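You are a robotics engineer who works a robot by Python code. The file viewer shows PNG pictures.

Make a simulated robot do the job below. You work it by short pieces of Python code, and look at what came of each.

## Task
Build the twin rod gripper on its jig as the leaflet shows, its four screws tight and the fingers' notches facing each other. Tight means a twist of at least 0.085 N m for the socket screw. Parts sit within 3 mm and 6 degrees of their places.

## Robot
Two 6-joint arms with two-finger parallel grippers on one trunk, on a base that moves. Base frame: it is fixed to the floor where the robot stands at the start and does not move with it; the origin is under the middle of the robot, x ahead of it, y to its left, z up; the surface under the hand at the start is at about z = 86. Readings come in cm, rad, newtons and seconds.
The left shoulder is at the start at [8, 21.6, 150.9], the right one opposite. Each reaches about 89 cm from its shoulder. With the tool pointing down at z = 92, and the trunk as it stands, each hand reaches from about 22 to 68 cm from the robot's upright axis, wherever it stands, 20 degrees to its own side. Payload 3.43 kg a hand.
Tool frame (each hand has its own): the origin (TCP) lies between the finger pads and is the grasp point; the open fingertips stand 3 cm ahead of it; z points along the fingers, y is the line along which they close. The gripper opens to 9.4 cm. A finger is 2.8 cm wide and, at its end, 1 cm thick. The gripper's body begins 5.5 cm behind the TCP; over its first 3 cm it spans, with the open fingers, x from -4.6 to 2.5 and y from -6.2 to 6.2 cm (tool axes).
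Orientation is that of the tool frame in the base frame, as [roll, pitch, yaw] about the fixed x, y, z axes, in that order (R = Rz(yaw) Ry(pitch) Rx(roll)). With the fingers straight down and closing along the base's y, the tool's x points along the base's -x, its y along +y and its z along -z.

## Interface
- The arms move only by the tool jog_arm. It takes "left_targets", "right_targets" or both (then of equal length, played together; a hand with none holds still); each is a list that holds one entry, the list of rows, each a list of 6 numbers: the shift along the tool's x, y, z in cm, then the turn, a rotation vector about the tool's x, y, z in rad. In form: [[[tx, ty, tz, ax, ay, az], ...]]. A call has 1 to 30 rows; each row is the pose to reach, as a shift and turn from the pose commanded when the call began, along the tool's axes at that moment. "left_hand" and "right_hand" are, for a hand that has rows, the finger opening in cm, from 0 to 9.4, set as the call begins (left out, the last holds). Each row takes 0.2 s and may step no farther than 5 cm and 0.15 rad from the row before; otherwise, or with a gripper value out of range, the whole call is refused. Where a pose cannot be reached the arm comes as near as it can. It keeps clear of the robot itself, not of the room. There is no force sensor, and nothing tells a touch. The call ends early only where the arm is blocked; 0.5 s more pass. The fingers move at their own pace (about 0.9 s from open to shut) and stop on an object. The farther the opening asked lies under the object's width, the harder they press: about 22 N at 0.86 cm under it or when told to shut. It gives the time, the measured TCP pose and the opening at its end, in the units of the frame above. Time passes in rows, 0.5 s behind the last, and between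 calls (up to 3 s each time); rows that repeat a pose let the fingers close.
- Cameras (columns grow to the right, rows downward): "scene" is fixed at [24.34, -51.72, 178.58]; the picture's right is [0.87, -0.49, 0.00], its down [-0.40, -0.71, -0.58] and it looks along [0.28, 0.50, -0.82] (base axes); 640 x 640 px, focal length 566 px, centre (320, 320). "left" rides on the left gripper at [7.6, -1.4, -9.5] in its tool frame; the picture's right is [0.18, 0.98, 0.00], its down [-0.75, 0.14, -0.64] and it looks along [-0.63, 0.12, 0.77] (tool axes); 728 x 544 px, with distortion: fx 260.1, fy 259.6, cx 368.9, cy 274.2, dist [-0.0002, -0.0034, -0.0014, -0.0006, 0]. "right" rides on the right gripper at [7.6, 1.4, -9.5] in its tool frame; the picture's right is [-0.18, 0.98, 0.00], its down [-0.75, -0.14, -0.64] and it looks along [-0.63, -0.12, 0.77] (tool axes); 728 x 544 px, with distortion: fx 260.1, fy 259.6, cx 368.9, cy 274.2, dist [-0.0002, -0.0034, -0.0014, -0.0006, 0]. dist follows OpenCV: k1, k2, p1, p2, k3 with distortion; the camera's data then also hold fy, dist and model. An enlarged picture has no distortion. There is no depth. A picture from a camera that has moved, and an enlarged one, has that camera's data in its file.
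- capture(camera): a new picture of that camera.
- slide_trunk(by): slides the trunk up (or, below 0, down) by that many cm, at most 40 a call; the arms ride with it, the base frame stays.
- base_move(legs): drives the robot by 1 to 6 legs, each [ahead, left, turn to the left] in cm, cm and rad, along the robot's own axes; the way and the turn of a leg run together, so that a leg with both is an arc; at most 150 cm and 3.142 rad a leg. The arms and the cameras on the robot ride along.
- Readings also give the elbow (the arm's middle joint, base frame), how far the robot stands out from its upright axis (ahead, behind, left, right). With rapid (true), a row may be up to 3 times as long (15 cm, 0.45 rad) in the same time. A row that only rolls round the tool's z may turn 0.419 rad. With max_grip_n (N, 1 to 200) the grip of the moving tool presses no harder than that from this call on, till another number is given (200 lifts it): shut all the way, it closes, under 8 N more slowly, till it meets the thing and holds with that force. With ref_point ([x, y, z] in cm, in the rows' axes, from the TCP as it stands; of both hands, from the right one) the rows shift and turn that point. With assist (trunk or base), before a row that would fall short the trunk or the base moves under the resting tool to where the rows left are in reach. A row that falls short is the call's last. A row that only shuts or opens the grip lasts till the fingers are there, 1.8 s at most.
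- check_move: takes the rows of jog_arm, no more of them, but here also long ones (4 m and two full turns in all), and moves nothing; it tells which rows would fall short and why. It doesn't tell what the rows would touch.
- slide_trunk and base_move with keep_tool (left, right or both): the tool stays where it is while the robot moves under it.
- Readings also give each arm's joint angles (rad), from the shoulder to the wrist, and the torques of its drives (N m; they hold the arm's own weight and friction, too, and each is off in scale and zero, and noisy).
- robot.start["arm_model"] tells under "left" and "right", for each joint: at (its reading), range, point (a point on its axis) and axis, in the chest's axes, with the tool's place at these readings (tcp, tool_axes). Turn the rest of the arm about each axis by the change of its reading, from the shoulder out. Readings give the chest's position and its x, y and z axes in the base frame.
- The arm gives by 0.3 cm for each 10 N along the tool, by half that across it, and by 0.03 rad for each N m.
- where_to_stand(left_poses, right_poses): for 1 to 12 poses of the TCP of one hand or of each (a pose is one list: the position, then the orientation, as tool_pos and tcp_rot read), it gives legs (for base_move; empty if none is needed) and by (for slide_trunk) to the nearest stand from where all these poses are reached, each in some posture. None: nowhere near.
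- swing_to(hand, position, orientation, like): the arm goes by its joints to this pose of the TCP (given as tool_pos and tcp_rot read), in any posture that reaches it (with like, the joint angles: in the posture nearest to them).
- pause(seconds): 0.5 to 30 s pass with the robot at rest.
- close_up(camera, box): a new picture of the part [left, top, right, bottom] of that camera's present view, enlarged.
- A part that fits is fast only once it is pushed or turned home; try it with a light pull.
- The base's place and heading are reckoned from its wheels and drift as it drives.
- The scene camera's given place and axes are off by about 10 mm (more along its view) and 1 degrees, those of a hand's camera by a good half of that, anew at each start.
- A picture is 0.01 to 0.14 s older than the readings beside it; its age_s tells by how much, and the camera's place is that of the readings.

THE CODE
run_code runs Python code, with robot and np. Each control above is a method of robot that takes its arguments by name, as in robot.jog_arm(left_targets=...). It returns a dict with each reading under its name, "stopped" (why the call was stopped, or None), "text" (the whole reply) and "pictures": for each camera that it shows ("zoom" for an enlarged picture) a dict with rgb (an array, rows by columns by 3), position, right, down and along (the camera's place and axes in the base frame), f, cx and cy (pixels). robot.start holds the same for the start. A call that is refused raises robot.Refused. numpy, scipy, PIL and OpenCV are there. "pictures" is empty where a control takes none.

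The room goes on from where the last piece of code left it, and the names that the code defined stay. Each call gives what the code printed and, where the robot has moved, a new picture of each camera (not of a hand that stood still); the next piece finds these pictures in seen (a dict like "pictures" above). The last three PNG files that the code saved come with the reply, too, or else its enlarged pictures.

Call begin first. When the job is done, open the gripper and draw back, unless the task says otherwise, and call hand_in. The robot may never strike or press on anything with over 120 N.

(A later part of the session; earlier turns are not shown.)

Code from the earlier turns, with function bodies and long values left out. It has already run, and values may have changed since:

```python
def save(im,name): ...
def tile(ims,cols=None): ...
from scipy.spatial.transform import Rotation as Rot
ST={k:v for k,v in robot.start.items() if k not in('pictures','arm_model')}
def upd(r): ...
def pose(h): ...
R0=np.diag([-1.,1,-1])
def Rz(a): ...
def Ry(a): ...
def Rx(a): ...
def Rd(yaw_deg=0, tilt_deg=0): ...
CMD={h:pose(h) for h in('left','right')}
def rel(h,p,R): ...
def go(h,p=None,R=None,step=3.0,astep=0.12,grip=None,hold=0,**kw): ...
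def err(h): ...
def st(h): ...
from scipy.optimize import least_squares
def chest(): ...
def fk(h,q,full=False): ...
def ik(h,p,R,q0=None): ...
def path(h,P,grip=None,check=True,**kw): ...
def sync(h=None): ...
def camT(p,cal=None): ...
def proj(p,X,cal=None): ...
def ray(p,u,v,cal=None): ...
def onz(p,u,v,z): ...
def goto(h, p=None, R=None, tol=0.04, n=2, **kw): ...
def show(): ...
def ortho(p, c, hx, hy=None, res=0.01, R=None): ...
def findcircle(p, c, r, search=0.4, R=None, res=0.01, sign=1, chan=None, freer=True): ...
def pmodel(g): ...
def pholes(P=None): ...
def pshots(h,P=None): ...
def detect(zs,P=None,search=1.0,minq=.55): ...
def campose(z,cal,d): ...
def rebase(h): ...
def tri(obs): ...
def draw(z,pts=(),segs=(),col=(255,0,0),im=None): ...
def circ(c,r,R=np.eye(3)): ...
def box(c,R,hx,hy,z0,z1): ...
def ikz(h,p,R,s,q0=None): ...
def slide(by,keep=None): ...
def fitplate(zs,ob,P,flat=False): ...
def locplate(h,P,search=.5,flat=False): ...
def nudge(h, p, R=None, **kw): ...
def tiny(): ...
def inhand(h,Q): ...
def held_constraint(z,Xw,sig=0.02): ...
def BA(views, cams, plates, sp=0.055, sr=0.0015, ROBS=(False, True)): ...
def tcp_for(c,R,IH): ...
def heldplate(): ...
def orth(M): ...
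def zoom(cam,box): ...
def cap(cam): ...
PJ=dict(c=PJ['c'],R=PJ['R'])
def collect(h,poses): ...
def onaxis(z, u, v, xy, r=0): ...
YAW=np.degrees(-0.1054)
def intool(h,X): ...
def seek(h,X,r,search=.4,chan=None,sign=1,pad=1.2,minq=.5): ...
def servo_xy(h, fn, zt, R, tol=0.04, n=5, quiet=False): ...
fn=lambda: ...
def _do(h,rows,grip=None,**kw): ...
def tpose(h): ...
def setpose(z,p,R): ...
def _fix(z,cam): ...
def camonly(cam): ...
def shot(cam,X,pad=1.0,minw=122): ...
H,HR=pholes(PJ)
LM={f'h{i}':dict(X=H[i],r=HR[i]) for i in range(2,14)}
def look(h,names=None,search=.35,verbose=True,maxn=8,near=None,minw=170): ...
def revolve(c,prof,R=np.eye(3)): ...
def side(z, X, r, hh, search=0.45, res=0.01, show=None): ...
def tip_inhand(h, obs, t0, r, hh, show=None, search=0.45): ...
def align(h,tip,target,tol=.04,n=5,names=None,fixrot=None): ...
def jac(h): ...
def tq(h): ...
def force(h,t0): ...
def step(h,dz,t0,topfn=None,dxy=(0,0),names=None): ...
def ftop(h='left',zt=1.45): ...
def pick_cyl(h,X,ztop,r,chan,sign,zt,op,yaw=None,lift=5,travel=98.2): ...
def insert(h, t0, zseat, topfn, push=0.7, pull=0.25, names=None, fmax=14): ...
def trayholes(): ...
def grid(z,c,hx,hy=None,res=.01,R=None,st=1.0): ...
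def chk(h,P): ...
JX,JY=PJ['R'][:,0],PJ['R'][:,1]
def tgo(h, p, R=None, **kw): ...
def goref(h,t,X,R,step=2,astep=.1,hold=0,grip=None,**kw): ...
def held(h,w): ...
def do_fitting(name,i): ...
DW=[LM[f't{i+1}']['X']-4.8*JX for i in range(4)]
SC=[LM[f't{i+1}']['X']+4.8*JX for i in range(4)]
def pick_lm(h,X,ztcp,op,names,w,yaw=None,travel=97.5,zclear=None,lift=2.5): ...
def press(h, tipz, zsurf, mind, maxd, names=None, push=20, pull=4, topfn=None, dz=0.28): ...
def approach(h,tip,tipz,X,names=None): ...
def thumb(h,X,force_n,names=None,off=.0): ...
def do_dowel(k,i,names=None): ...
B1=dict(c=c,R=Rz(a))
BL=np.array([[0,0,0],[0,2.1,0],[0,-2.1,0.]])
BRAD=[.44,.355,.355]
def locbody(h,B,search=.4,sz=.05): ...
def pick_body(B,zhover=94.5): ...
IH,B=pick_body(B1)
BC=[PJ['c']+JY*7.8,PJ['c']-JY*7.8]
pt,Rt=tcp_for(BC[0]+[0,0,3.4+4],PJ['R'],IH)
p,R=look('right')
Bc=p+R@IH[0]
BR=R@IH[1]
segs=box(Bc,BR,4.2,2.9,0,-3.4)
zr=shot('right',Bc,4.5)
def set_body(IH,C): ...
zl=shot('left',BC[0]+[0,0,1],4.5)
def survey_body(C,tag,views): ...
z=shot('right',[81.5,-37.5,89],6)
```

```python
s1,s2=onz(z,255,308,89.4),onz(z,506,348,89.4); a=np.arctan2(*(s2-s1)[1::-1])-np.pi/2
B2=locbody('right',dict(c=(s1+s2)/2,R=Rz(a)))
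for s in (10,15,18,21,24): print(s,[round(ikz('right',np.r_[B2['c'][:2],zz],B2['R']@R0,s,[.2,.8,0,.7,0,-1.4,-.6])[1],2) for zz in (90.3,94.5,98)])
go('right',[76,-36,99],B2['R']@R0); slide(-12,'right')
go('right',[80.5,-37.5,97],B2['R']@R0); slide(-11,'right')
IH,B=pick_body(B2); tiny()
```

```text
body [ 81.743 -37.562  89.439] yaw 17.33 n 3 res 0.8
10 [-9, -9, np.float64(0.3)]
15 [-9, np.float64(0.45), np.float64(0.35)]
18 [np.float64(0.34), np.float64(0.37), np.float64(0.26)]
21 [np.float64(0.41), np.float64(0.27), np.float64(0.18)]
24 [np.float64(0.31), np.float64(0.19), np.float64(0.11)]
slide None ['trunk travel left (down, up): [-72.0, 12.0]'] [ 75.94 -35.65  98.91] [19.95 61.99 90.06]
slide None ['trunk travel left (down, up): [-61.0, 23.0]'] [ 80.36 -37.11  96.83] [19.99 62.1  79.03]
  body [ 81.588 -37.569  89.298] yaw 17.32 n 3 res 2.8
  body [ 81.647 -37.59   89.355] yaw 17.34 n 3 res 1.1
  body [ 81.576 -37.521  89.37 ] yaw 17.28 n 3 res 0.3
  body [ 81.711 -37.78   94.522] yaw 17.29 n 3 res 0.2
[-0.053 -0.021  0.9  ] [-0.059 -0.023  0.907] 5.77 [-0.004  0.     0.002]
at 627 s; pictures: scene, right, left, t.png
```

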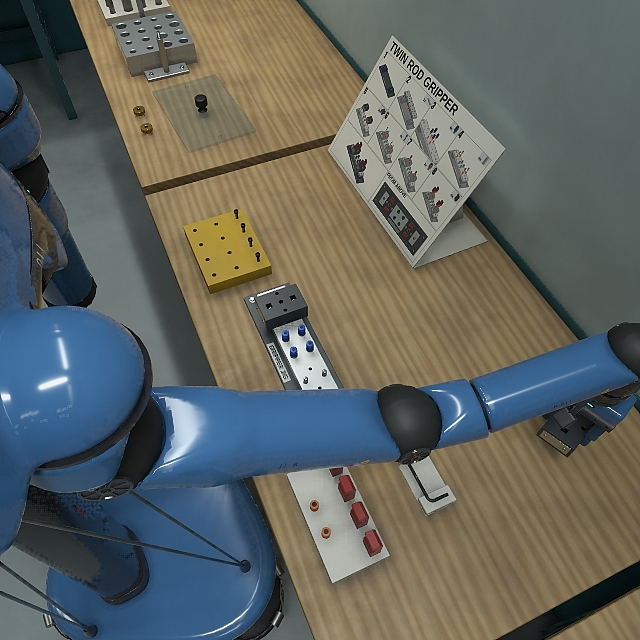

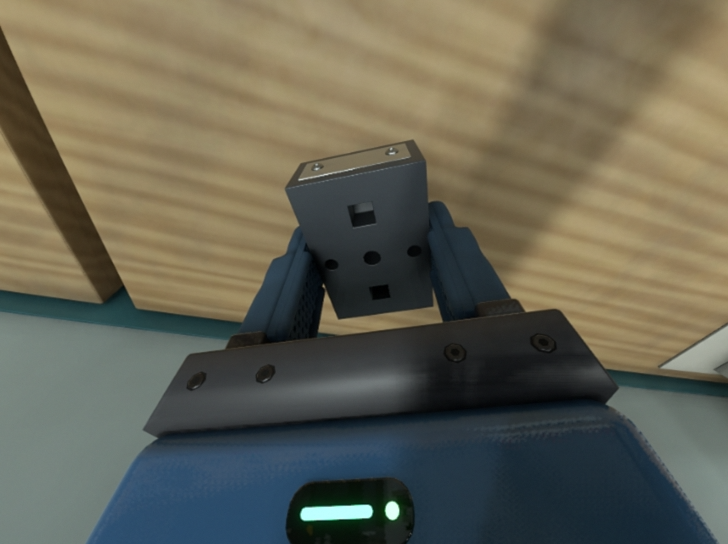

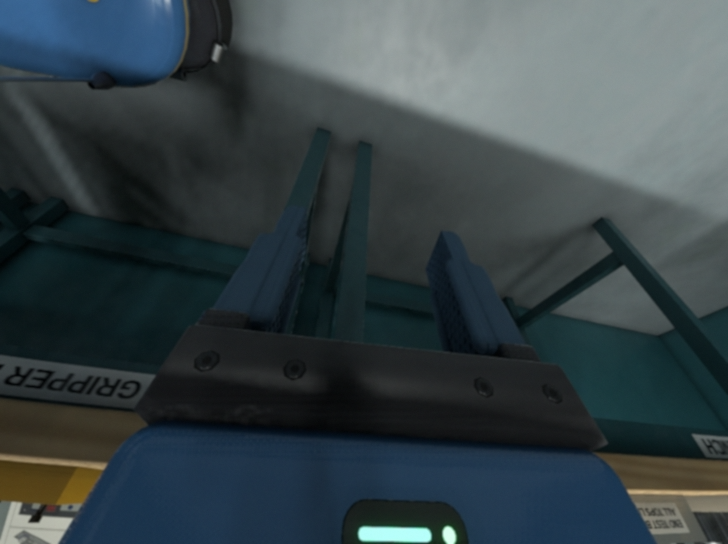

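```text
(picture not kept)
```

```python
go('right',[80,-37,97],step=1); slide(11,'right'); go('right',[75,-34,98.5],step=1.5); slide(12,'right'); held('right',5.75)
pt,Rt=tcp_for(BC[1]+[0,0,3.4+4],PJ['R'],IH); go('right',[62,-16,99.5],Rt,step=1.5); go('right',pt,Rt,step=1.5,hold=2); held('right',5.75)
p,R=pose('right'); B=locbody('right',dict(c=p+R@IH[0],R=R@IH[1]),sz=.1); print(R.T@(B['c']-p),IH[0])
for k in('h6','h7'): del LM[k]
d=set_body(IH,BC[1]); tiny()
```

```text
slide None ['trunk travel left (down, up): [-72.0, 12.0]'] [ 79.79 -36.7   96.6 ] [20.05 61.99 89.95]
slide None ['trunk travel left (down, up): [-84.0, 0.0]'] [ 74.91 -33.56  98.18] [ 20.07  62.04 101.97]
  body [50.262 -8.245 97.728] yaw -5.82 n 2 res 0.3
[-0.096 -0.028  0.942] [-0.059 -0.023  0.907]
  look right: n=5 max=0.4 d=[-0.052  0.196  0.059] [ 0.001  0.    -0.   ] tcp=[50.328 -8.374 97.039]
  rot err [-0.004 -0.003 -0.003]
   align err [ 0.113 -0.024] tip z 92.301 n 5
   align err [-0.016  0.028] tip z 92.332 n 5
  rot err [-0.005 -0.001 -0.002]
   cmd z 96.49 true [50.31  -8.373 96.438] F [-0.6 -0.1  1. ]
   cmd z 96.21 true [50.321 -8.46  96.171] F [-0.5 -0.2  0.7]
   cmd z 95.93 true [50.336 -8.413 95.826] F [-0.3  0.1 -0.7]
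   cmd z 95.65 true [50.317 -8.443 95.537] F [-0.3 -0.4 -0.8]
   cmd z 95.37 true [50.376 -8.444 95.327] F [-0.2 -0.3  0.1]
   cmd z 95.09 true [50.354 -8.493 95.031] F [-0.1  0.  -0. ]
   cmd z 94.81 true [50.316 -8.434 94.888] F [ 0.1 -0.4  4.1]
   cmd z 94.53 true [50.328 -8.425 94.876] F [-2.3 -1.4 10.5]
   cmd z 94.25 true [50.327 -8.424 94.87 ] F [-1.6 -1.2 15.2]
  depth 1.415
at 652 s; pictures: scene, right, left, t.png
```

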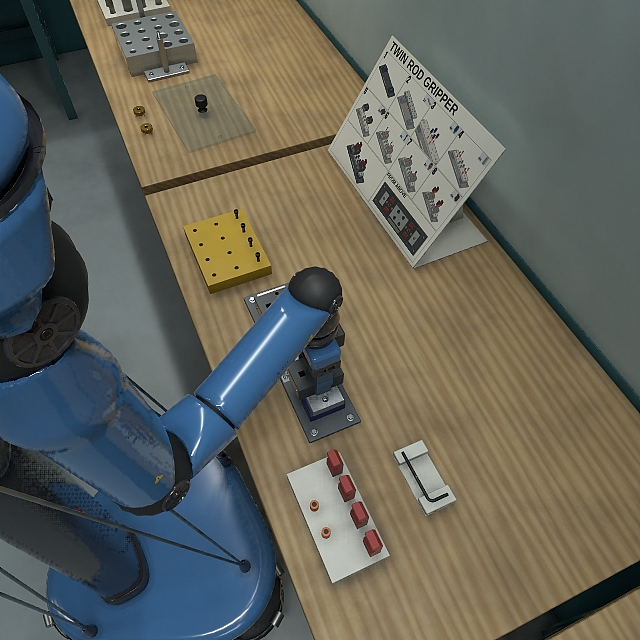

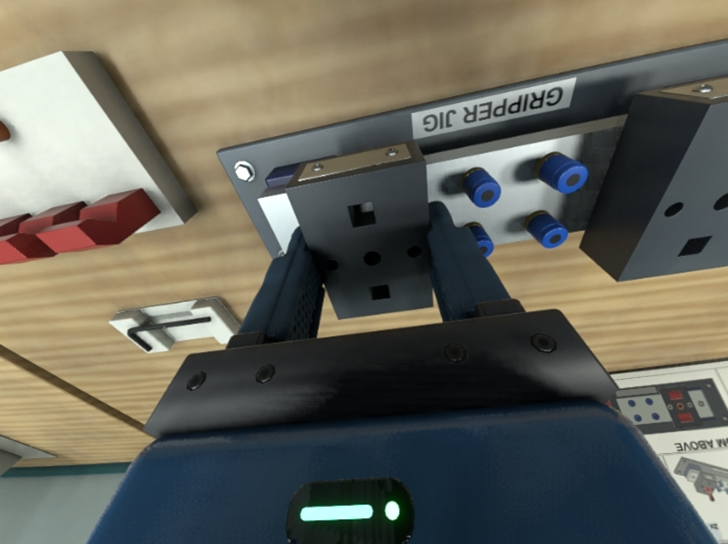

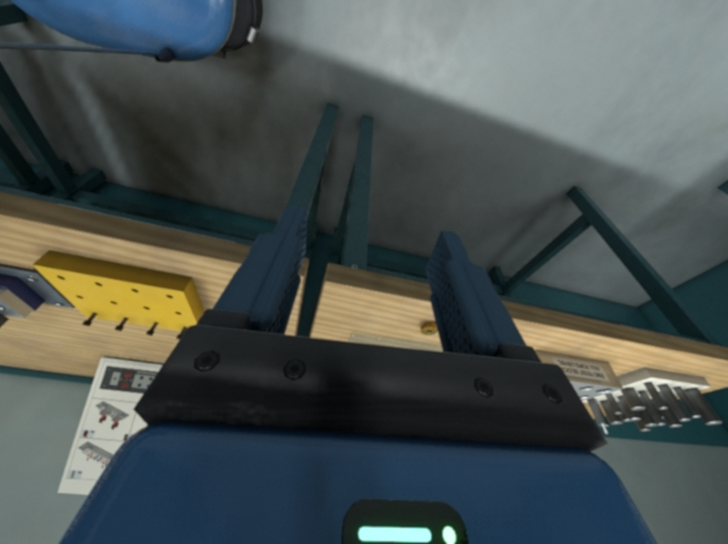

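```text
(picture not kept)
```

```python
go('right',grip=6.8,hold=4); go('right',CMD['right'][0]+[0,0,4.5],step=1,hold=1)
survey_body(BC[1],'bR',[('right',[51,-5,99.5],YAW,0),('right',[51,-4,99.5],70,0),('right',[51,-4,99.5],-80,0)])
go('right',[50.5,-12,101],Rd(20,5)); go('right',[50.5,-13,99.5],Rd(84,35),grip=8,hold=1)
go('left',[45,52,102],Rd(-10,5)); 
for i in range(4): LM[f'd{i+1}']=dict(X=DW[i],r=.455)
TN=['t1','t2','t3','t4','d1','d2','d3','d4']
h='left'; go(h,np.r_[SC[0][:2]+[-1,3],96],Rd(YAW),grip=2.2,hold=2); look(h,TN[:4])
for k in TN[4:]:
    f=seek(h,LM[k]['X'],.455); print(k,f['C']-LM[k]['X'],f['r']); LM[k]['X']=f['C']
z=shot(h,SC[0]+[0,0,1.5],1.3)
save(draw(z,segs=revolve(SC[0],[(0,.34),(2.1,.5),(1.5,.5)])),'a.png')
```

```text
look right: n=6 max=1.0 d=[-0.113  0.07   0.06 ] [ 0.001  0.    -0.   ] tcp=[50.577 -4.61  99.42 ]
  look right: n=6 max=0.3 d=[-0.015  0.067 -0.023] [-0.  0. -0.] tcp=[50.725 -3.573 99.327]
  look right: n=5 max=0.9 d=[ 0.03   0.046 -0.029] [-0.    -0.001  0.001] tcp=[50.72  -3.634 99.311]
0 [-0.044  0.026  3.398] [0.007, 0.004, 0.004]
1 [-0.033  2.127  3.398] [0.005, 0.007, 0.006]
2 [-0.049 -2.073  3.387] [0.002, 0.002]
  look left: n=4 max=0.3 d=[-0.066  0.013  0.012] [-0.     0.     0.001] tcp=[53.584 25.523 95.852]
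d1 [-0.003  0.005  0.   ] 0.4583495475522693
d2 [0.002 0.007 0.   ] 0.4584640173755542
d3 [0.004 0.006 0.   ] 0.458241302948205
d4 [0.005 0.011 0.   ] 0.4578056689410869
at 675 s; pictures: scene, right, left, fail.png, a.png
```

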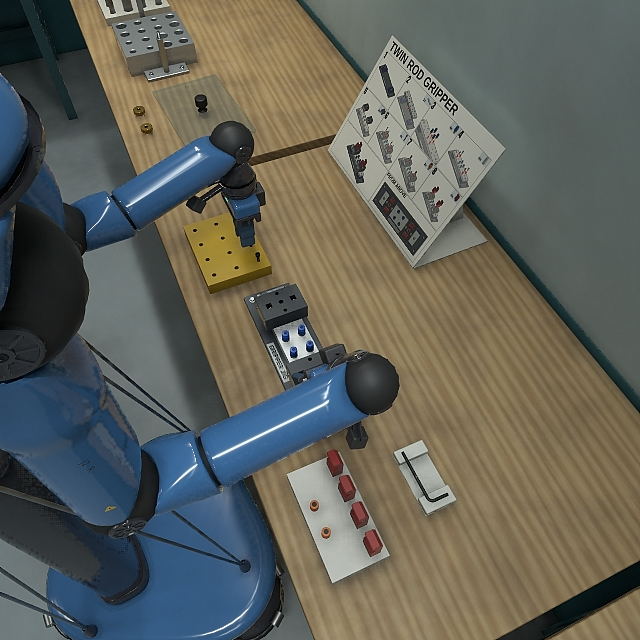

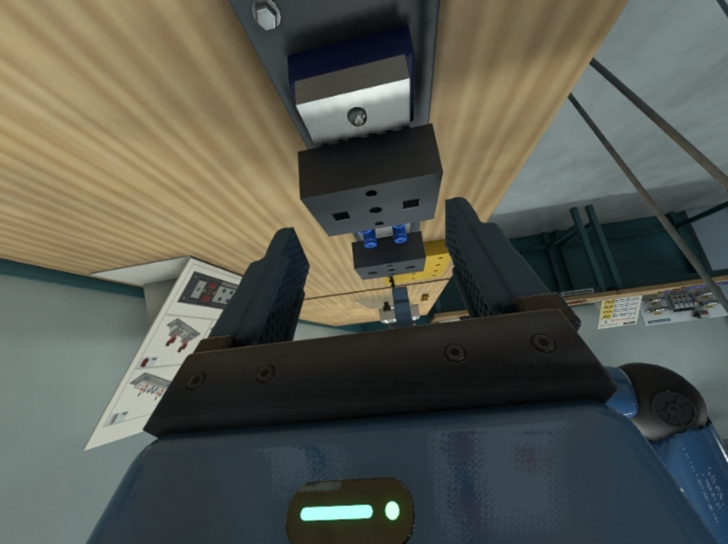

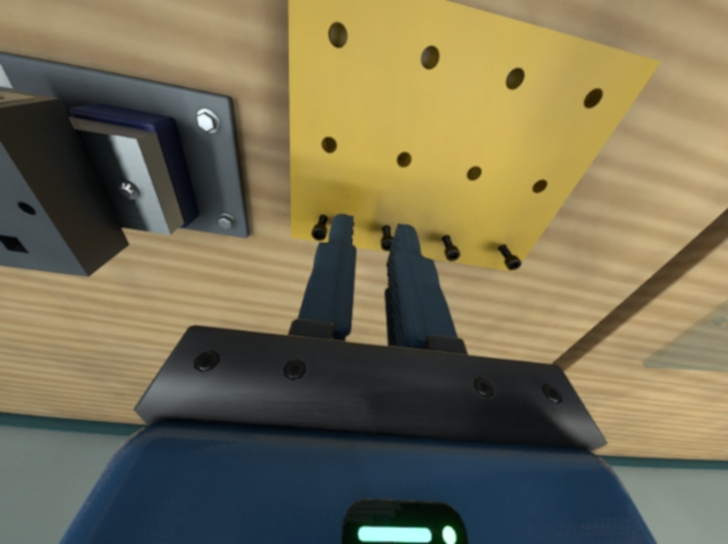

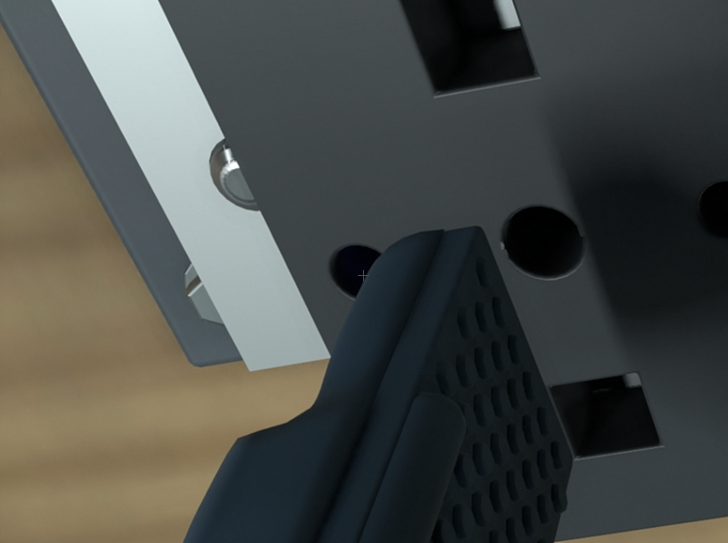

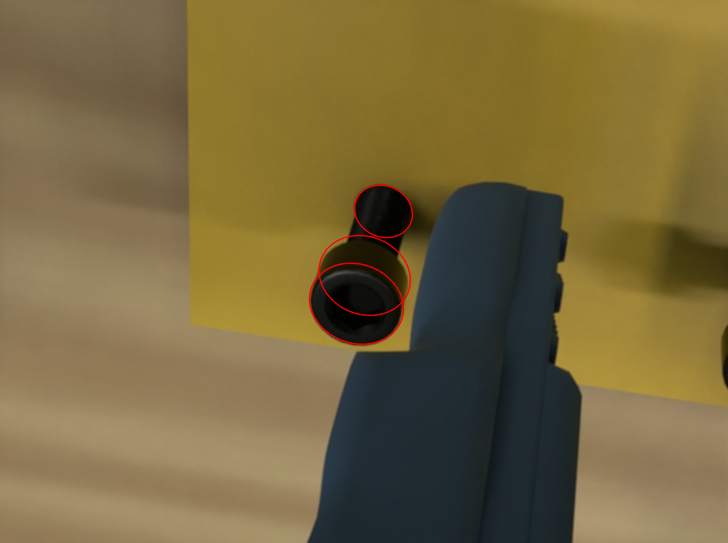

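```python
top=pick_lm(h,np.r_[SC[0][:2],90.9],93.05,2.2,TN,.9,travel=97,lift=3)
go(h,np.r_[CMD[h][0][:2],102.3],step=1.5)
X=LM['bL1']['X']; go(h,np.r_[X[:2],102.3],step=1.5,hold=2); held(h,.9)
AN=lambda:[k for k in LM if k[0] in 'bf']
look(h,AN()); look('right',AN(),near=X,minw=122); SH=[]
a=tip_inhand(h,'right',[top[0],0,3.8],.29,.3,SH); b=tip_inhand(h,'right',[a[0],0,6.0],.29,.3,SH)
p,R=tpose(h); zl=shot(h,p+R@[0,0,4.5],2); zr=shot('right',p+R@[0,0,5],2.5)
save(tile([draw(zl,segs=[circ(X,.355)]),grid(zr,p+R@[a[0],0,5],2.7,R=np.c_[[0,0,1.],-JX,JY],st=.5)]),'a.png')
```

```text
pick err [0.01  0.056 0.026] n 6
  grip 0.83
  X in tool [0.021 0.046 2.071]
  look left: n=8 max=1.2 d=[ 0.012  0.047 -0.009] [ 0.001 -0.001 -0.001] tcp=[ 52.302   9.407 102.341]
  look right: n=5 max=1.2 d=[0.011 0.148 0.082] [-0.001 -0.    -0.002] tcp=[ 50.161 -12.742  99.312]
  side: off 0.006 r 0.255 s 17.1 tip in tool [0.027 0.    3.8  ]
  side: off 0.01 r 0.27 s 28.6 tip in tool [0.037 0.    6.   ]
at 687 s; pictures: scene, left, a.png
```

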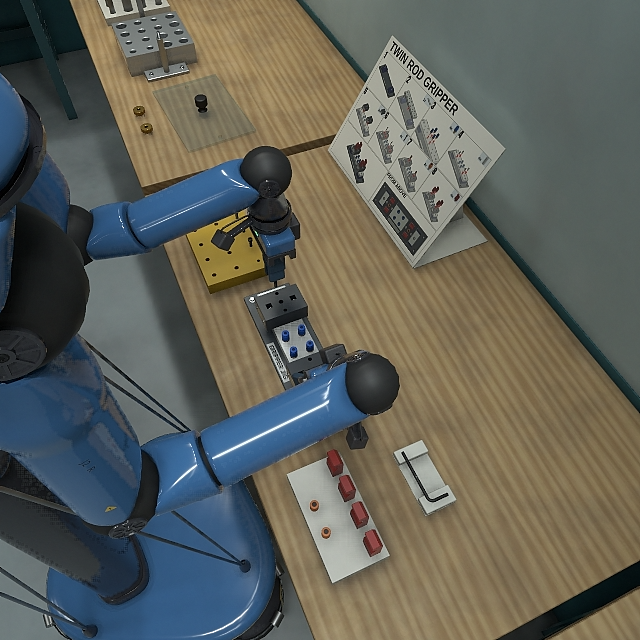

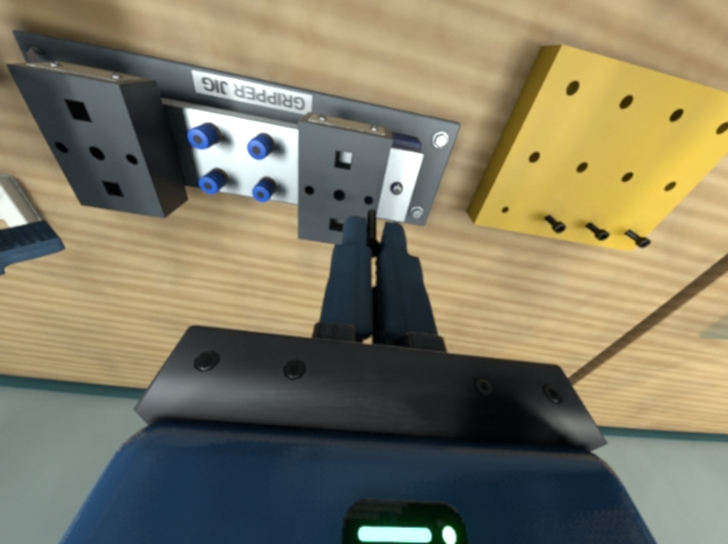

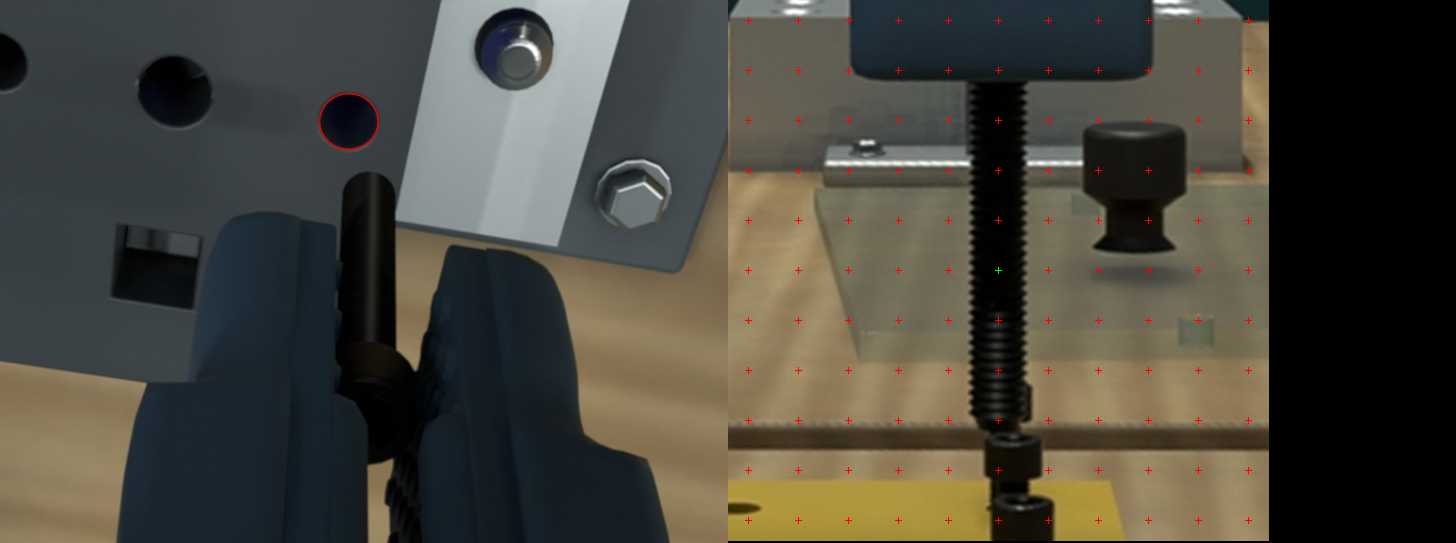

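```python
def tip_own(h,t0,r,hh,search=.2):
    p,R=tpose(h); X=p+R@t0; z=shot(h,X,1.2); s=side(z,X,r,hh,search=search); t=np.array(t0,float); t[1]+=s['off']/(s['lat']@R[:,1])
    print('  own: r',round(s['r'],3),'s',round(s['s'],1),'tip in tool',t); return t
def descend(h,tipz,zsurf,maxd,names,dzs,fstop=5):
    t0=tq(h)
    for dz in dzs:
        p,R=step(h,-dz,t0,names=names); F=force(h,t0)[2]; d=zsurf-(p[2]-tipz)
        if F>fstop or d>maxd: break
    print('  depth',round(d,3),'F',round(F,1)); return d,F,t0
tip=tip_own(h,b,.29,.3); tipz=top[2]+4.6
approach(h,tip,tipz,X,AN()); held(h,.85)
d,F,t0=descend(h,tipz,X[2],4.1,AN(),[.25,.25,.25,.5,.6,.6,.6,.3]+[.2]*6,6)
tiny()
```

```text
own: r 0.3 s 24.6 tip in tool [0.037 0.041 6.   ]
   align err [-0.01  -0.028] tip z 95.445 n 8
   align err [-0.045 -0.02 ] tip z 94.987 n 8
   align err [-0.037 -0.035] tip z 95.002 n 8
   align err [-0.031 -0.032] tip z 95.001 n 8
   cmd z 100.67 true [ 52.27    9.135 100.651] F [ 0.1  0.1 -0.7]
   cmd z 100.42 true [ 52.255   9.143 100.455] F [-0.   0.1 -0.4]
   cmd z 100.17 true [ 52.242   9.156 100.161] F [ 0.2  0.1 -0.9]
   cmd z 99.67 true [52.247  9.185 99.689] F [-0.1  0.2 -0.1]
   cmd z 99.07 true [52.247  9.1   99.188] F [0.3 0.3 0.1]
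   cmd z 98.47 true [52.22   9.151 98.475] F [ 0.2  0.1 -1.3]
   cmd z 97.87 true [52.212  9.184 97.956] F [0.1 0.4 0.2]
   cmd z 97.57 true [52.374  9.113 97.738] F [ 0.2  0.  -1.4]
   cmd z 97.37 true [52.24   9.124 97.469] F [ 0.2  0.4 -1.6]
   cmd z 97.17 true [52.265  9.14  97.235] F [ 0.2  0.2 -1. ]
   cmd z 96.97 true [52.282  9.169 97.085] F [ 0.1  0.2 -0.4]
   cmd z 96.77 true [52.274  9.17  97.086] F [-0.7  0.8  5.9]
   cmd z 96.57 true [52.273  9.169 97.083] F [-1.2  1.2  9.2]
  depth 3.573 F 9.2
at 703 s; pictures: scene, left, t.png
```

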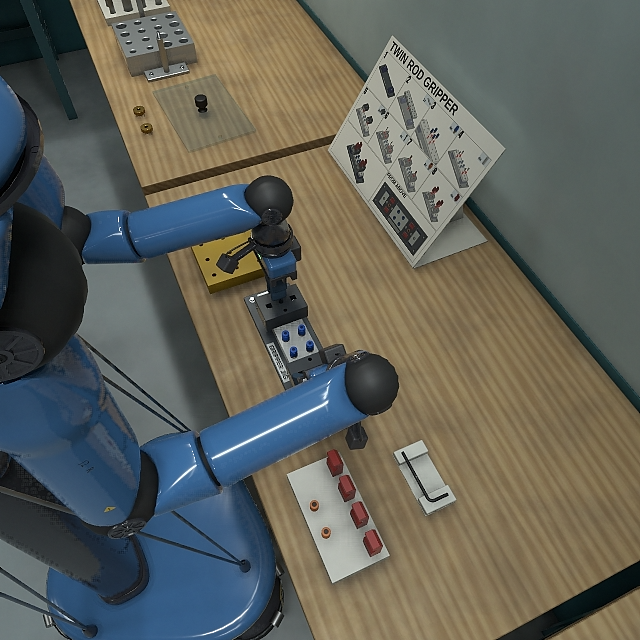

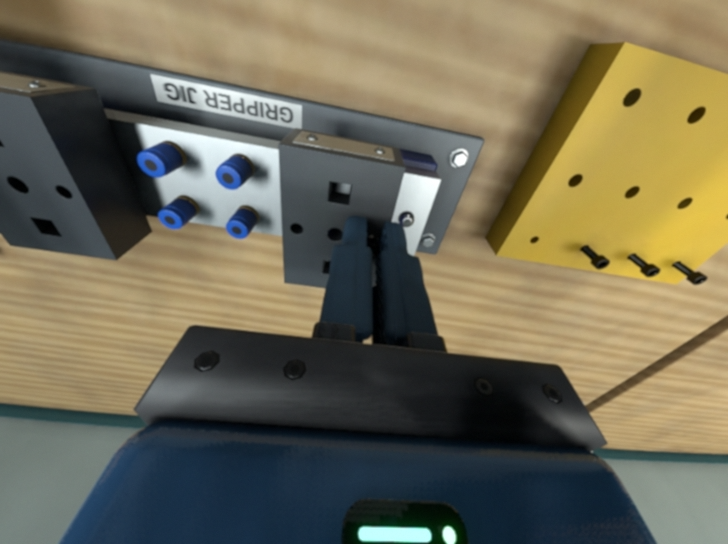

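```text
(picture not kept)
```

```python
go(h,CMD[h][0]+[0,0,.3],hold=1); go(h,grip=1.8,hold=4); go(h,CMD[h][0]+[0,0,2],step=1,hold=2)
del LM['bL1']; SX={'L1':X}
look(h,AN()); look('right',AN(),near=X,minw=122)
VRm=np.c_[[0,0,1.],-JX,JY]
zl=shot(h,X+[0,0,.8],1); zr=shot('right',X+[0,0,.8],1)
save(tile([draw(zl,segs=revolve(X,[(1.03,.5)])),grid(zr,X+[0,0,.5],1.3,res=.005,R=VRm,st=.5)]),'a.png')
```

```text
look left: n=7 max=0.5 d=[-0.065  0.084  0.028] [ 0.    -0.    -0.002] tcp=[52.345  9.144 98.908]
  look right: n=5 max=1.2 d=[0.    0.164 0.097] [-0.001 -0.    -0.002] tcp=[ 50.15  -12.736  99.327]
at 705 s; pictures: scene, left, a.png
```

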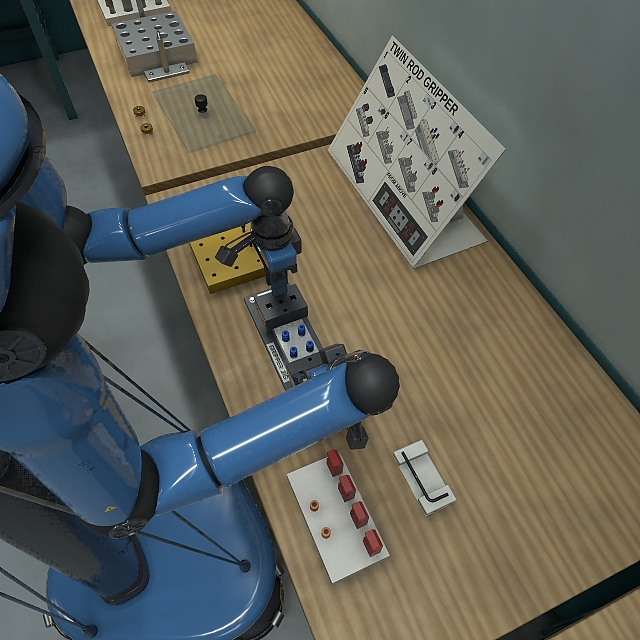

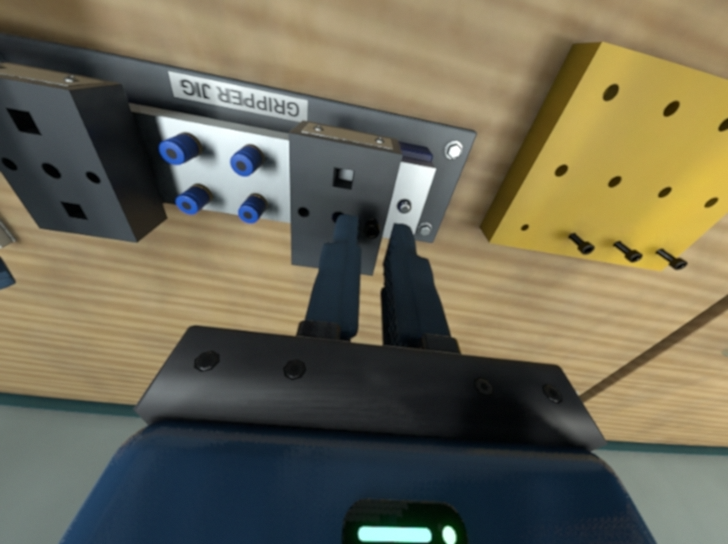

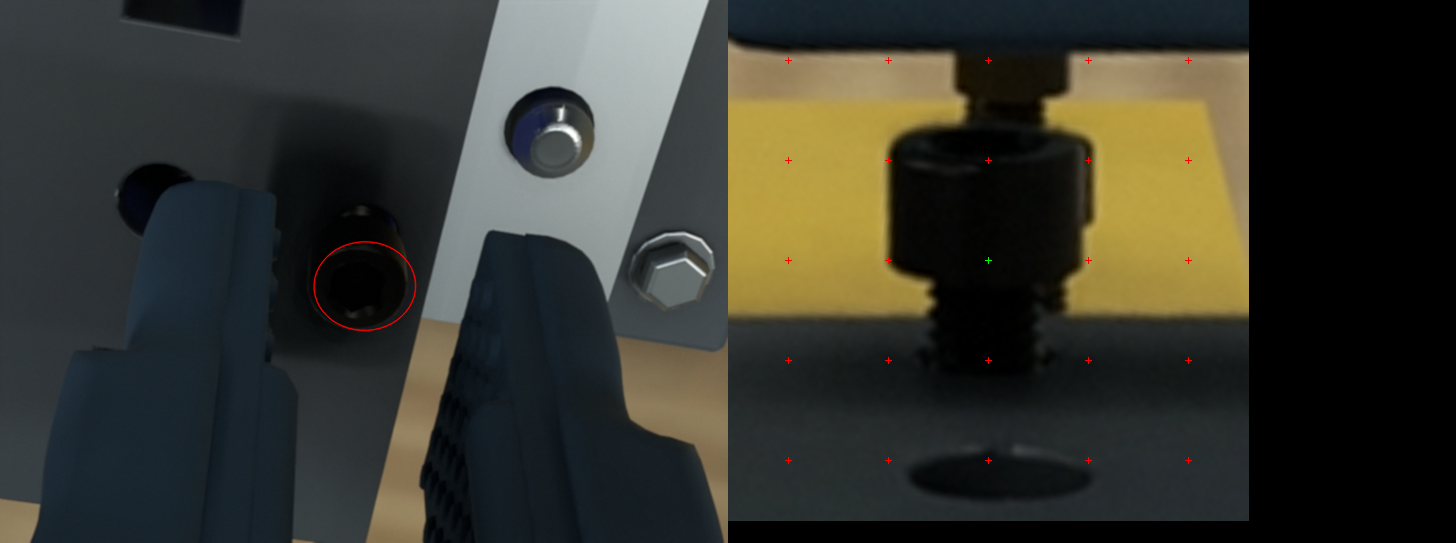

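```python
ZB=PJ['c'][2]+3.4
SX={'L1':np.r_[H[2][:2],ZB],'L2':np.r_[H[3][:2],ZB],'R1':np.r_[H[6][:2],ZB],'R2':np.r_[H[7][:2],ZB]}
def yawof(h): 
    R=CMD[h][1]@R0.T; return np.degrees(np.arctan2(R[1,0],R[0,0]))
def roll(h,a,grip=None,pre=0,post=0,st=.4):
    n=int(np.ceil(abs(a)/st)); rows=[[0]*6]*pre+[[0,0,0,0,0,a*k/n] for k in range(1,n+1)]+[[0,0,0,0,0,a]]*post
    return _do(h,rows,grip)
def q7(h): return ST[h+'_joint angles'][6]
def avgtq(h,n=6):
    v=[]
    for i in range(n): upd(robot.pause(seconds=.5)); v.append(ST[h+'_joint torques'][6])
    return np.mean(v)
def centre(h,X,z,tol=.04,n=4,names=None):
    for i in range(n+1):
        p,R=look(h,names or AN(),verbose=False); e=np.r_[X[:2],z]-(p+R@[0,0,2.7]+[0,0,2.7])
        if (np.linalg.norm(e[:2])<tol and abs(e[2])<.07) or i==n: return e
        go(h,CMD[h][0]+e*(1 if np.linalg.norm(e)>.15 else .8),hold=1)
def headpic(X,obs='right'):
    look(obs,AN(),near=X,minw=122,verbose=False); zr=shot(obs,X+[0,0,.6],1)
    g=grid(zr,X+[0,0,.5],.9,res=.006,R=VRm,st=.5); return (255*(g/255.)**.6).astype(np.uint8)
def stroke(h,X,ztop,dn=.12,a=5.7):
    # ztop: head top above the body
    z=ZB+max(ztop-.55,.17)+3
    roll(h,q7(h)-2.86 if h=='left' else -2.86-q7(h),grip=1.7,pre=2)
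    e=centre(h,X,z); go(h,grip=0,hold=4); w=ST[h+'_grip_width']; t0=tq(h)
    if dn: go(h,CMD[h][0]+[0,0,-dn])
    roll(h,a,post=1); T_=ST[h+'_joint torques'][6]
    print('  stroke e',e,'grip',w,ST[h+'_grip_width'],'q7',q7(h),'tq7',T_,'F',np.round(force(h,t0),1))
X=SX['L1']; ims=[headpic(X)]
print('free',avgtq(h))
stroke(h,X,1.08); print('held',avgtq(h))
go(h,grip=1.7,hold=3); print('open',avgtq(h)); go(h,CMD[h][0]+[0,0,1.2],hold=1); ims.append(headpic(X))
save(tile(ims),'a.png')
```

```text
free -0.10333333333333333
  stroke e [ 0.024 -0.015 -0.043] grip 0.91 0.91 q7 -2.838 tq7 -0.14 F [-1.1  1.3  3.7]
held -0.09333333333333334
open -0.09833333333333333
at 725 s; pictures: scene, left, a.png
```

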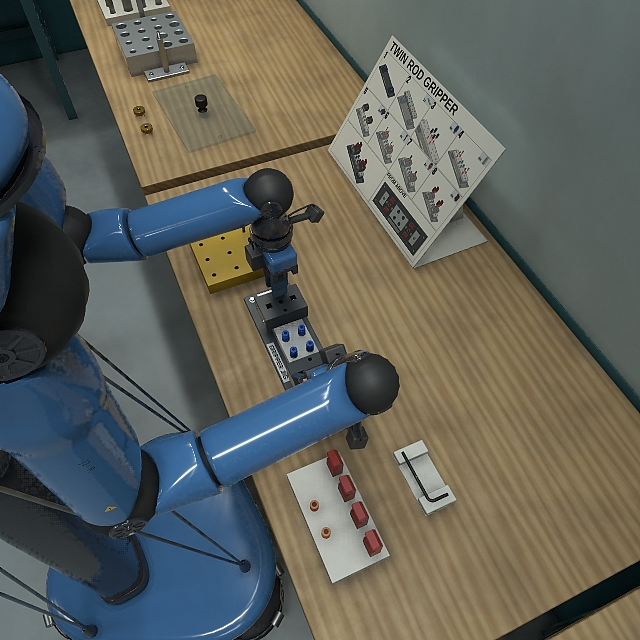

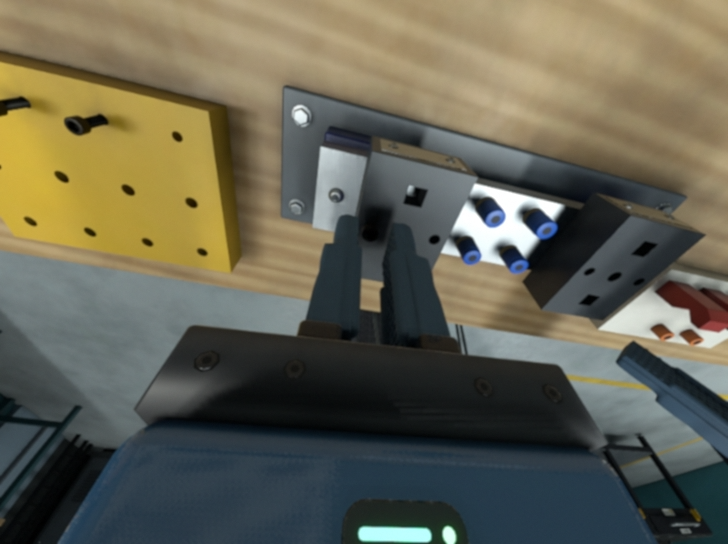

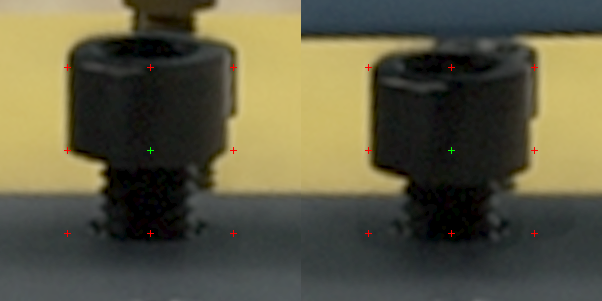

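```python
ims=[]; zt=.99
for k in range(4):
    stroke(h,X,zt,dn=.08); zt-=.091; print('   held',round(avgtq(h,4),3))
    go(h,grip=1.7,hold=3); go(h,CMD[h][0]+[0,0,1.0],hold=1); ims.append(headpic(X))
save(tile(ims),'a.png')
```

```text
stroke e [-0.031 -0.008  0.007] grip 0.86 0.86 q7 -2.847 tq7 -0.09 F [-0.1 -1.  -8.8]
   held -0.103
  stroke e [0.033 0.008 0.078] grip 0.88 0.87 q7 -2.841 tq7 -0.06 F [-0.4 -0.  -3.9]
   held -0.1
  stroke e [ 0.033  0.01  -0.026] grip 0.92 0.91 q7 -2.843 tq7 -0.14 F [-0.2  0.2  0.3]
   held -0.1
  stroke e [0.032 0.03  0.012] grip 0.84 0.84 q7 -2.841 tq7 -0.11 F [-1.7 -2.7 -4. ]
   held -0.098
at 788 s; pictures: scene, left, a.png
```

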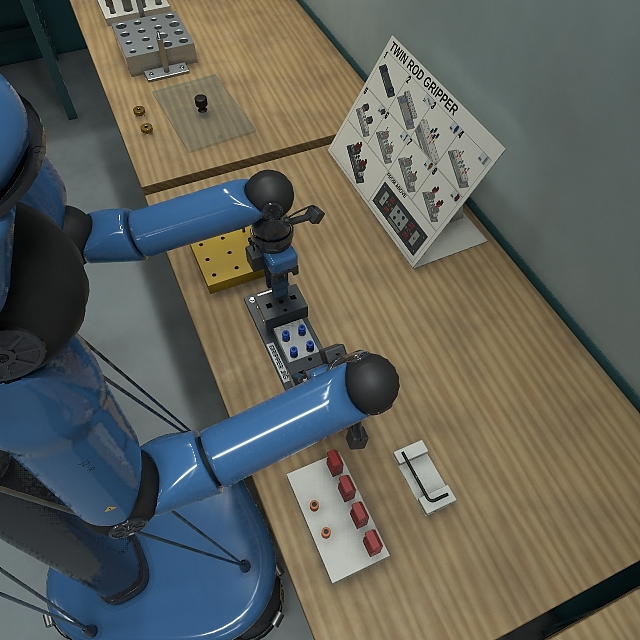

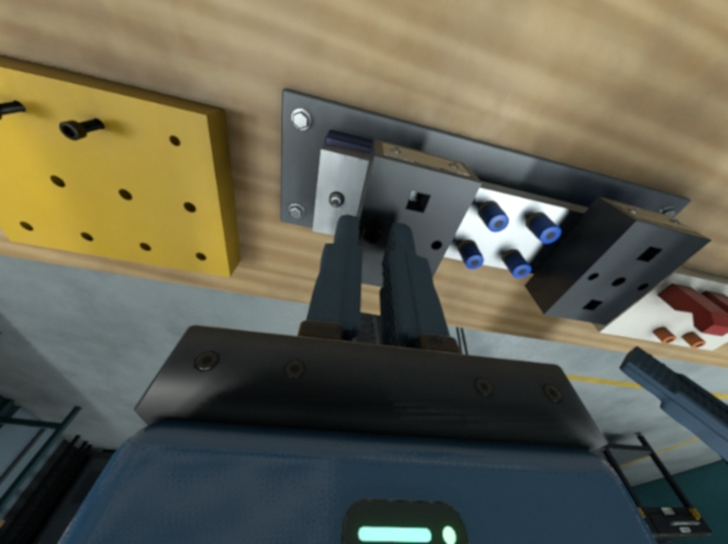

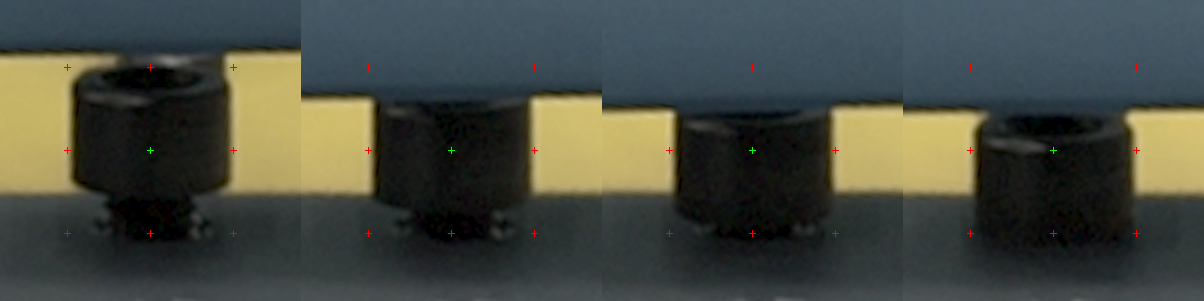

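```python
ims=ims[-1:]
for k in range(2):
    stroke(h,X,.62,dn=0); print('   held',round(avgtq(h,16),3))
    go(h,grip=1.7,hold=3); print('   open',round(avgtq(h,16),3)); go(h,CMD[h][0]+[0,0,1.2],hold=1); ims.append(headpic(X))
    look(h,AN(),verbose=False); z=shot(h,X+[0,0,.6],1); g,_,_=ortho(z,X+[0,0,.6],.9,res=.006); ims.append((255*(g/255.)**.45).astype(np.uint8))
save(tile(ims),'a.png')
```

```text
stroke e [ 0.009  0.038 -0.06 ] grip 0.89 0.87 q7 -2.836 tq7 -0.17 F [0.2 0.7 1.1]
   held -0.105
   open -0.099
  stroke e [-0.011  0.023 -0.009] grip 0.87 0.88 q7 -2.84 tq7 -0.17 F [ 1.6 -1.2  1.3]
   held -0.111
   open -0.098
at 844 s; pictures: scene, a.png
```

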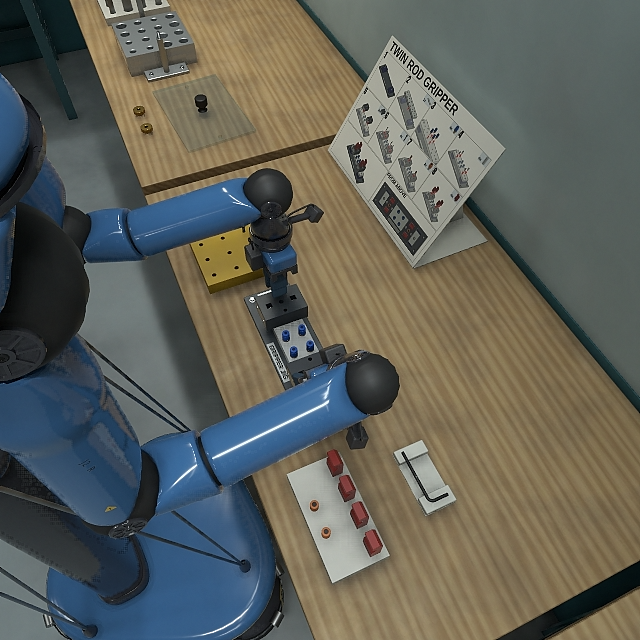

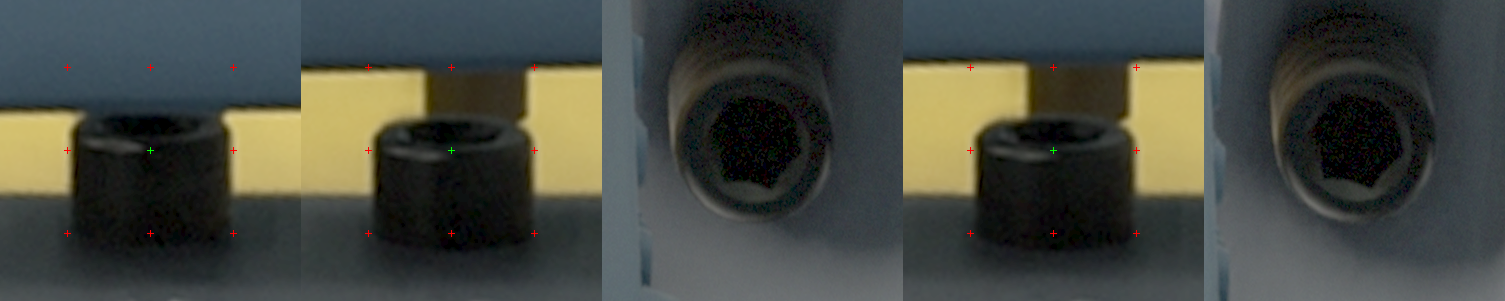

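```python
def put_screw(k,lm):
    h='left'
    go(h,CMD[h][0]+[0,0,1.5]); roll(h,np.radians(yawof(h)-YAW) if abs(q7(h))<1.5 else q7(h)-.3,grip=2.2); go(h,np.r_[CMD[h][0][:2],100],Rd(YAW))
    go(h,np.r_[SC[k][:2],100])
    top=pick_lm(h,np.r_[SC[k][:2],90.9],93.15,2.2,TN,.88,travel=97,lift=3)
    go(h,np.r_[CMD[h][0][:2],102.6],step=1.5)
    X=LM[lm]['X']; go(h,np.r_[X[:2],102.6],step=1.5,hold=2); held(h,.88)
    look(h,AN(),verbose=False); look('right',AN(),near=X,minw=122,verbose=False); SH=[]
    a=tip_inhand(h,'right',[top[0],0,3.9],.285,.3,SH,search=.2); b=tip_inhand(h,'right',[a[0],0,5.8],.285,.3,SH,search=.25)
    tip=tip_own(h,b,.29,.3); tipz=top[2]+4.6; save(tile(SH),'s.png')
    if abs(b[0]-top[0])>.2 or abs(tip[1])>.15: raise RuntimeError('screw askew')
    approach(h,tip,tipz,X,AN()); held(h,.88)
    d,F,t0=descend(h,tipz,X[2],3.9,AN(),[.25,.25,.25,.5,.6,.6,.6,.3]+[.2]*6,5)
    if d<3.35: raise RuntimeError('screw stuck high')
    go(h,CMD[h][0]+[0,0,.03*F],hold=1); go(h,grip=1.7,hold=4); go(h,CMD[h][0]+[0,0,1.0],hold=1); del LM[lm]
def run_down(name,n=6):
    h='left'; X=SX[name]; ims=[headpic(X)]; zt=1.08
    for k in range(n):
        stroke(h,X,max(zt,.6),dn=.12 if k<5 else 0); zt-=.091
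        go(h,grip=1.7,hold=3)
        if k in(0,n-2,n-1): go(h,CMD[h][0]+[0,0,1.1],hold=1); ims.append(headpic(X))
    return ims
put_screw(1,'bL2')
ims=run_down('L2'); save(tile(ims),'a.png')
```

```text
pick err [ 0.038  0.005 -0.027] n 6
  grip 0.85
  X in tool [-0.019 -0.001  2.225]
  side: off 0.04 r 0.26 s 27.0 tip in tool [0.021 0.    3.9  ]
  side: off 0.006 r 0.265 s 31.7 tip in tool [0.027 0.    5.8  ]
  own: r 0.295 s 19.2 tip in tool [ 0.027 -0.033  5.8  ]
   align err [-0.032 -0.097] tip z 95.928 n 8
   align err [ 0.017 -0.017] tip z 95.864 n 8
   align err [-0.073  0.097] tip z 95.36 n 8
   align err [ 0.071 -0.001] tip z 95.307 n 8
   align err [-0.039 -0.078] tip z 95.336 n 8
   align err [-0.033  0.008] tip z 95.325 n 8
   cmd z 100.77 true [ 51.869   5.065 100.894] F [ 0.5 -0.2 -0.8]
   cmd z 100.52 true [ 51.783   5.052 100.648] F [-0.  -0.1  0.1]
   cmd z 100.27 true [ 51.837   5.033 100.369] F [ 0.4 -0.2 -1.2]
   cmd z 99.77 true [51.855  5.038 99.847] F [ 0.6 -0.1 -1.6]
   cmd z 99.17 true [51.829  5.072 99.198] F [ 0.6 -0.3 -2.1]
   cmd z 98.57 true [51.889  5.057 98.572] F [ 0.6 -0.2 -1.8]
   cmd z 97.97 true [51.846  5.09  98.08 ] F [ 0.4 -0.3 -1.9]
   cmd z 97.67 true [51.878  5.081 97.797] F [ 0.6 -0.4 -1.8]
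   cmd z 97.47 true [51.887  5.083 97.578] F [ 0.4 -0.1 -1.5]
   cmd z 97.27 true [51.937  4.993 97.243] F [ 0.  -0.8 -0.9]
   cmd z 97.07 true [51.907  4.964 97.161] F [ 1.3 -1.7  1.2]
   cmd z 96.87 true [51.889  4.963 97.174] F [ 1.4 -0.7  7.1]
  depth 3.639 F 7.1
  stroke e [0.009 0.077 0.015] grip 0.87 0.87 q7 -2.847 tq7 -0.11 F [-0.9  0.1  1.2]
  stroke e [ 0.005 -0.025  0.036] grip 0.89 0.89 q7 -2.841 tq7 -0.06 F [-0.3 -0.3  0.8]
  stroke e [ 0.023 -0.027  0.001] grip 0.85 0.84 q7 -2.836 tq7 -0.13 F [-1.5  2.1 -1.2]
  stroke e [-0.008  0.027  0.013] grip 0.9 0.9 q7 -2.84 tq7 -0.11 F [ 0.2 -3.7  1.9]
  stroke e [ 0.038 -0.009  0.008] grip 0.84 0.84 q7 -2.845 tq7 -0.14 F [-1.2 -2.9  0.9]
  stroke e [ 0.071  0.038 -0.053] grip 0.88 0.86 q7 -2.838 tq7 -0.14 F [-0.7 -0.1  2. ]
at 952 s; pictures: scene, left, s.png, a.png
```

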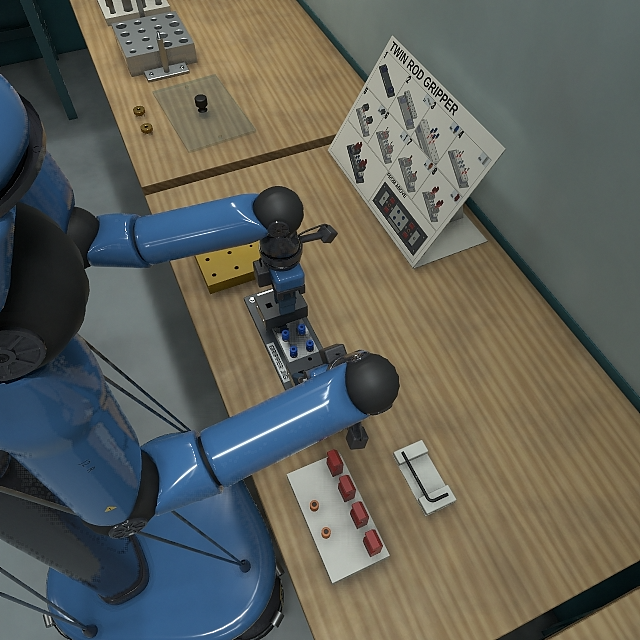

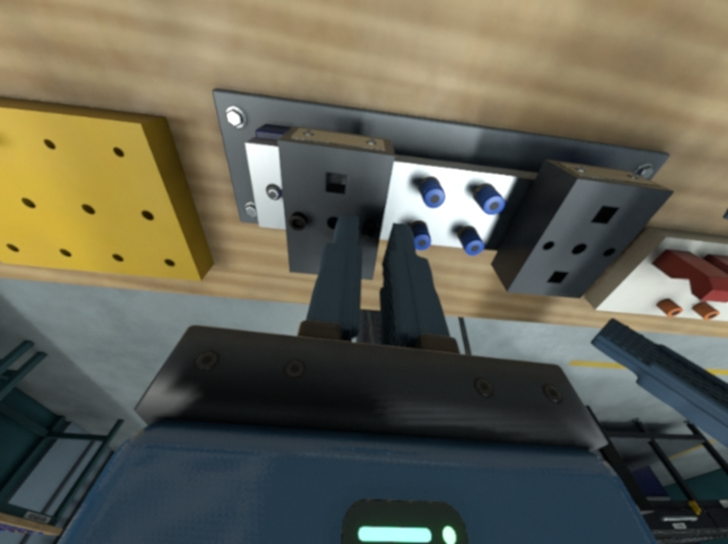

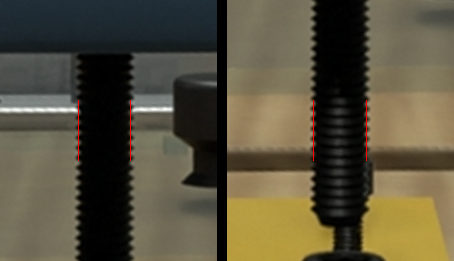

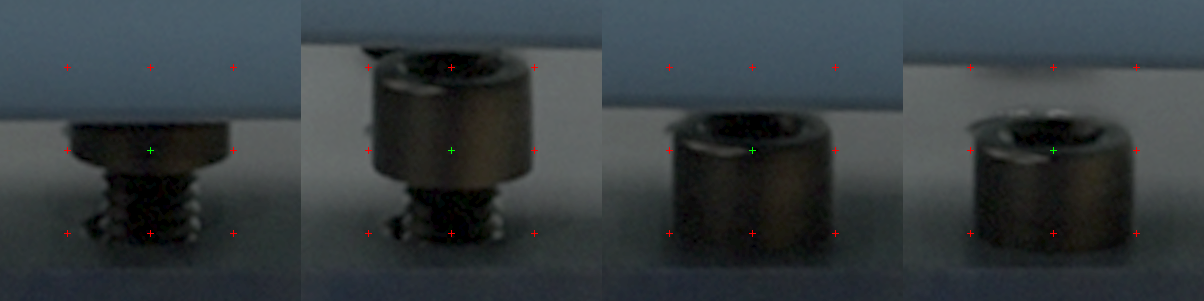

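```python
go('right',[50,-28,100],Rd(84,35),hold=2)
put_screw(2,'bR1')
ims=run_down('R1'); save(tile(ims),'a.png')
```

```text
pick err [-0.019  0.008 -0.014] n 5
  grip 0.85
  X in tool [0.037 0.01  2.212]
Traceback (most recent call last):
  File "code69", line 3, in <module>
    put_screw(2,'bR1')
    ~~~~~~~~~^^^^^^^^^
  File "code68", line 9, in put_screw
    look(h,AN(),verbose=False); look('right',AN(),near=X,minw=122,verbose=False); SH=[]
                                ~~~~^^^^^^^^^^^^^^^^^^^^^^^^^^^^^^^^^^^^^^^^^^^^
  File "code32", line 42, in look
    if len(ob)<1: raise RuntimeError('no landmarks')
                  ^^^^^^^^^^^^^^^^^^^^^^^^^^^^^^^^^^
RuntimeError: no landmarks
at 974 s; pictures: scene, right, left, 2841_zoom.png, 2842_zoom.png, 2843_zoom.png
```

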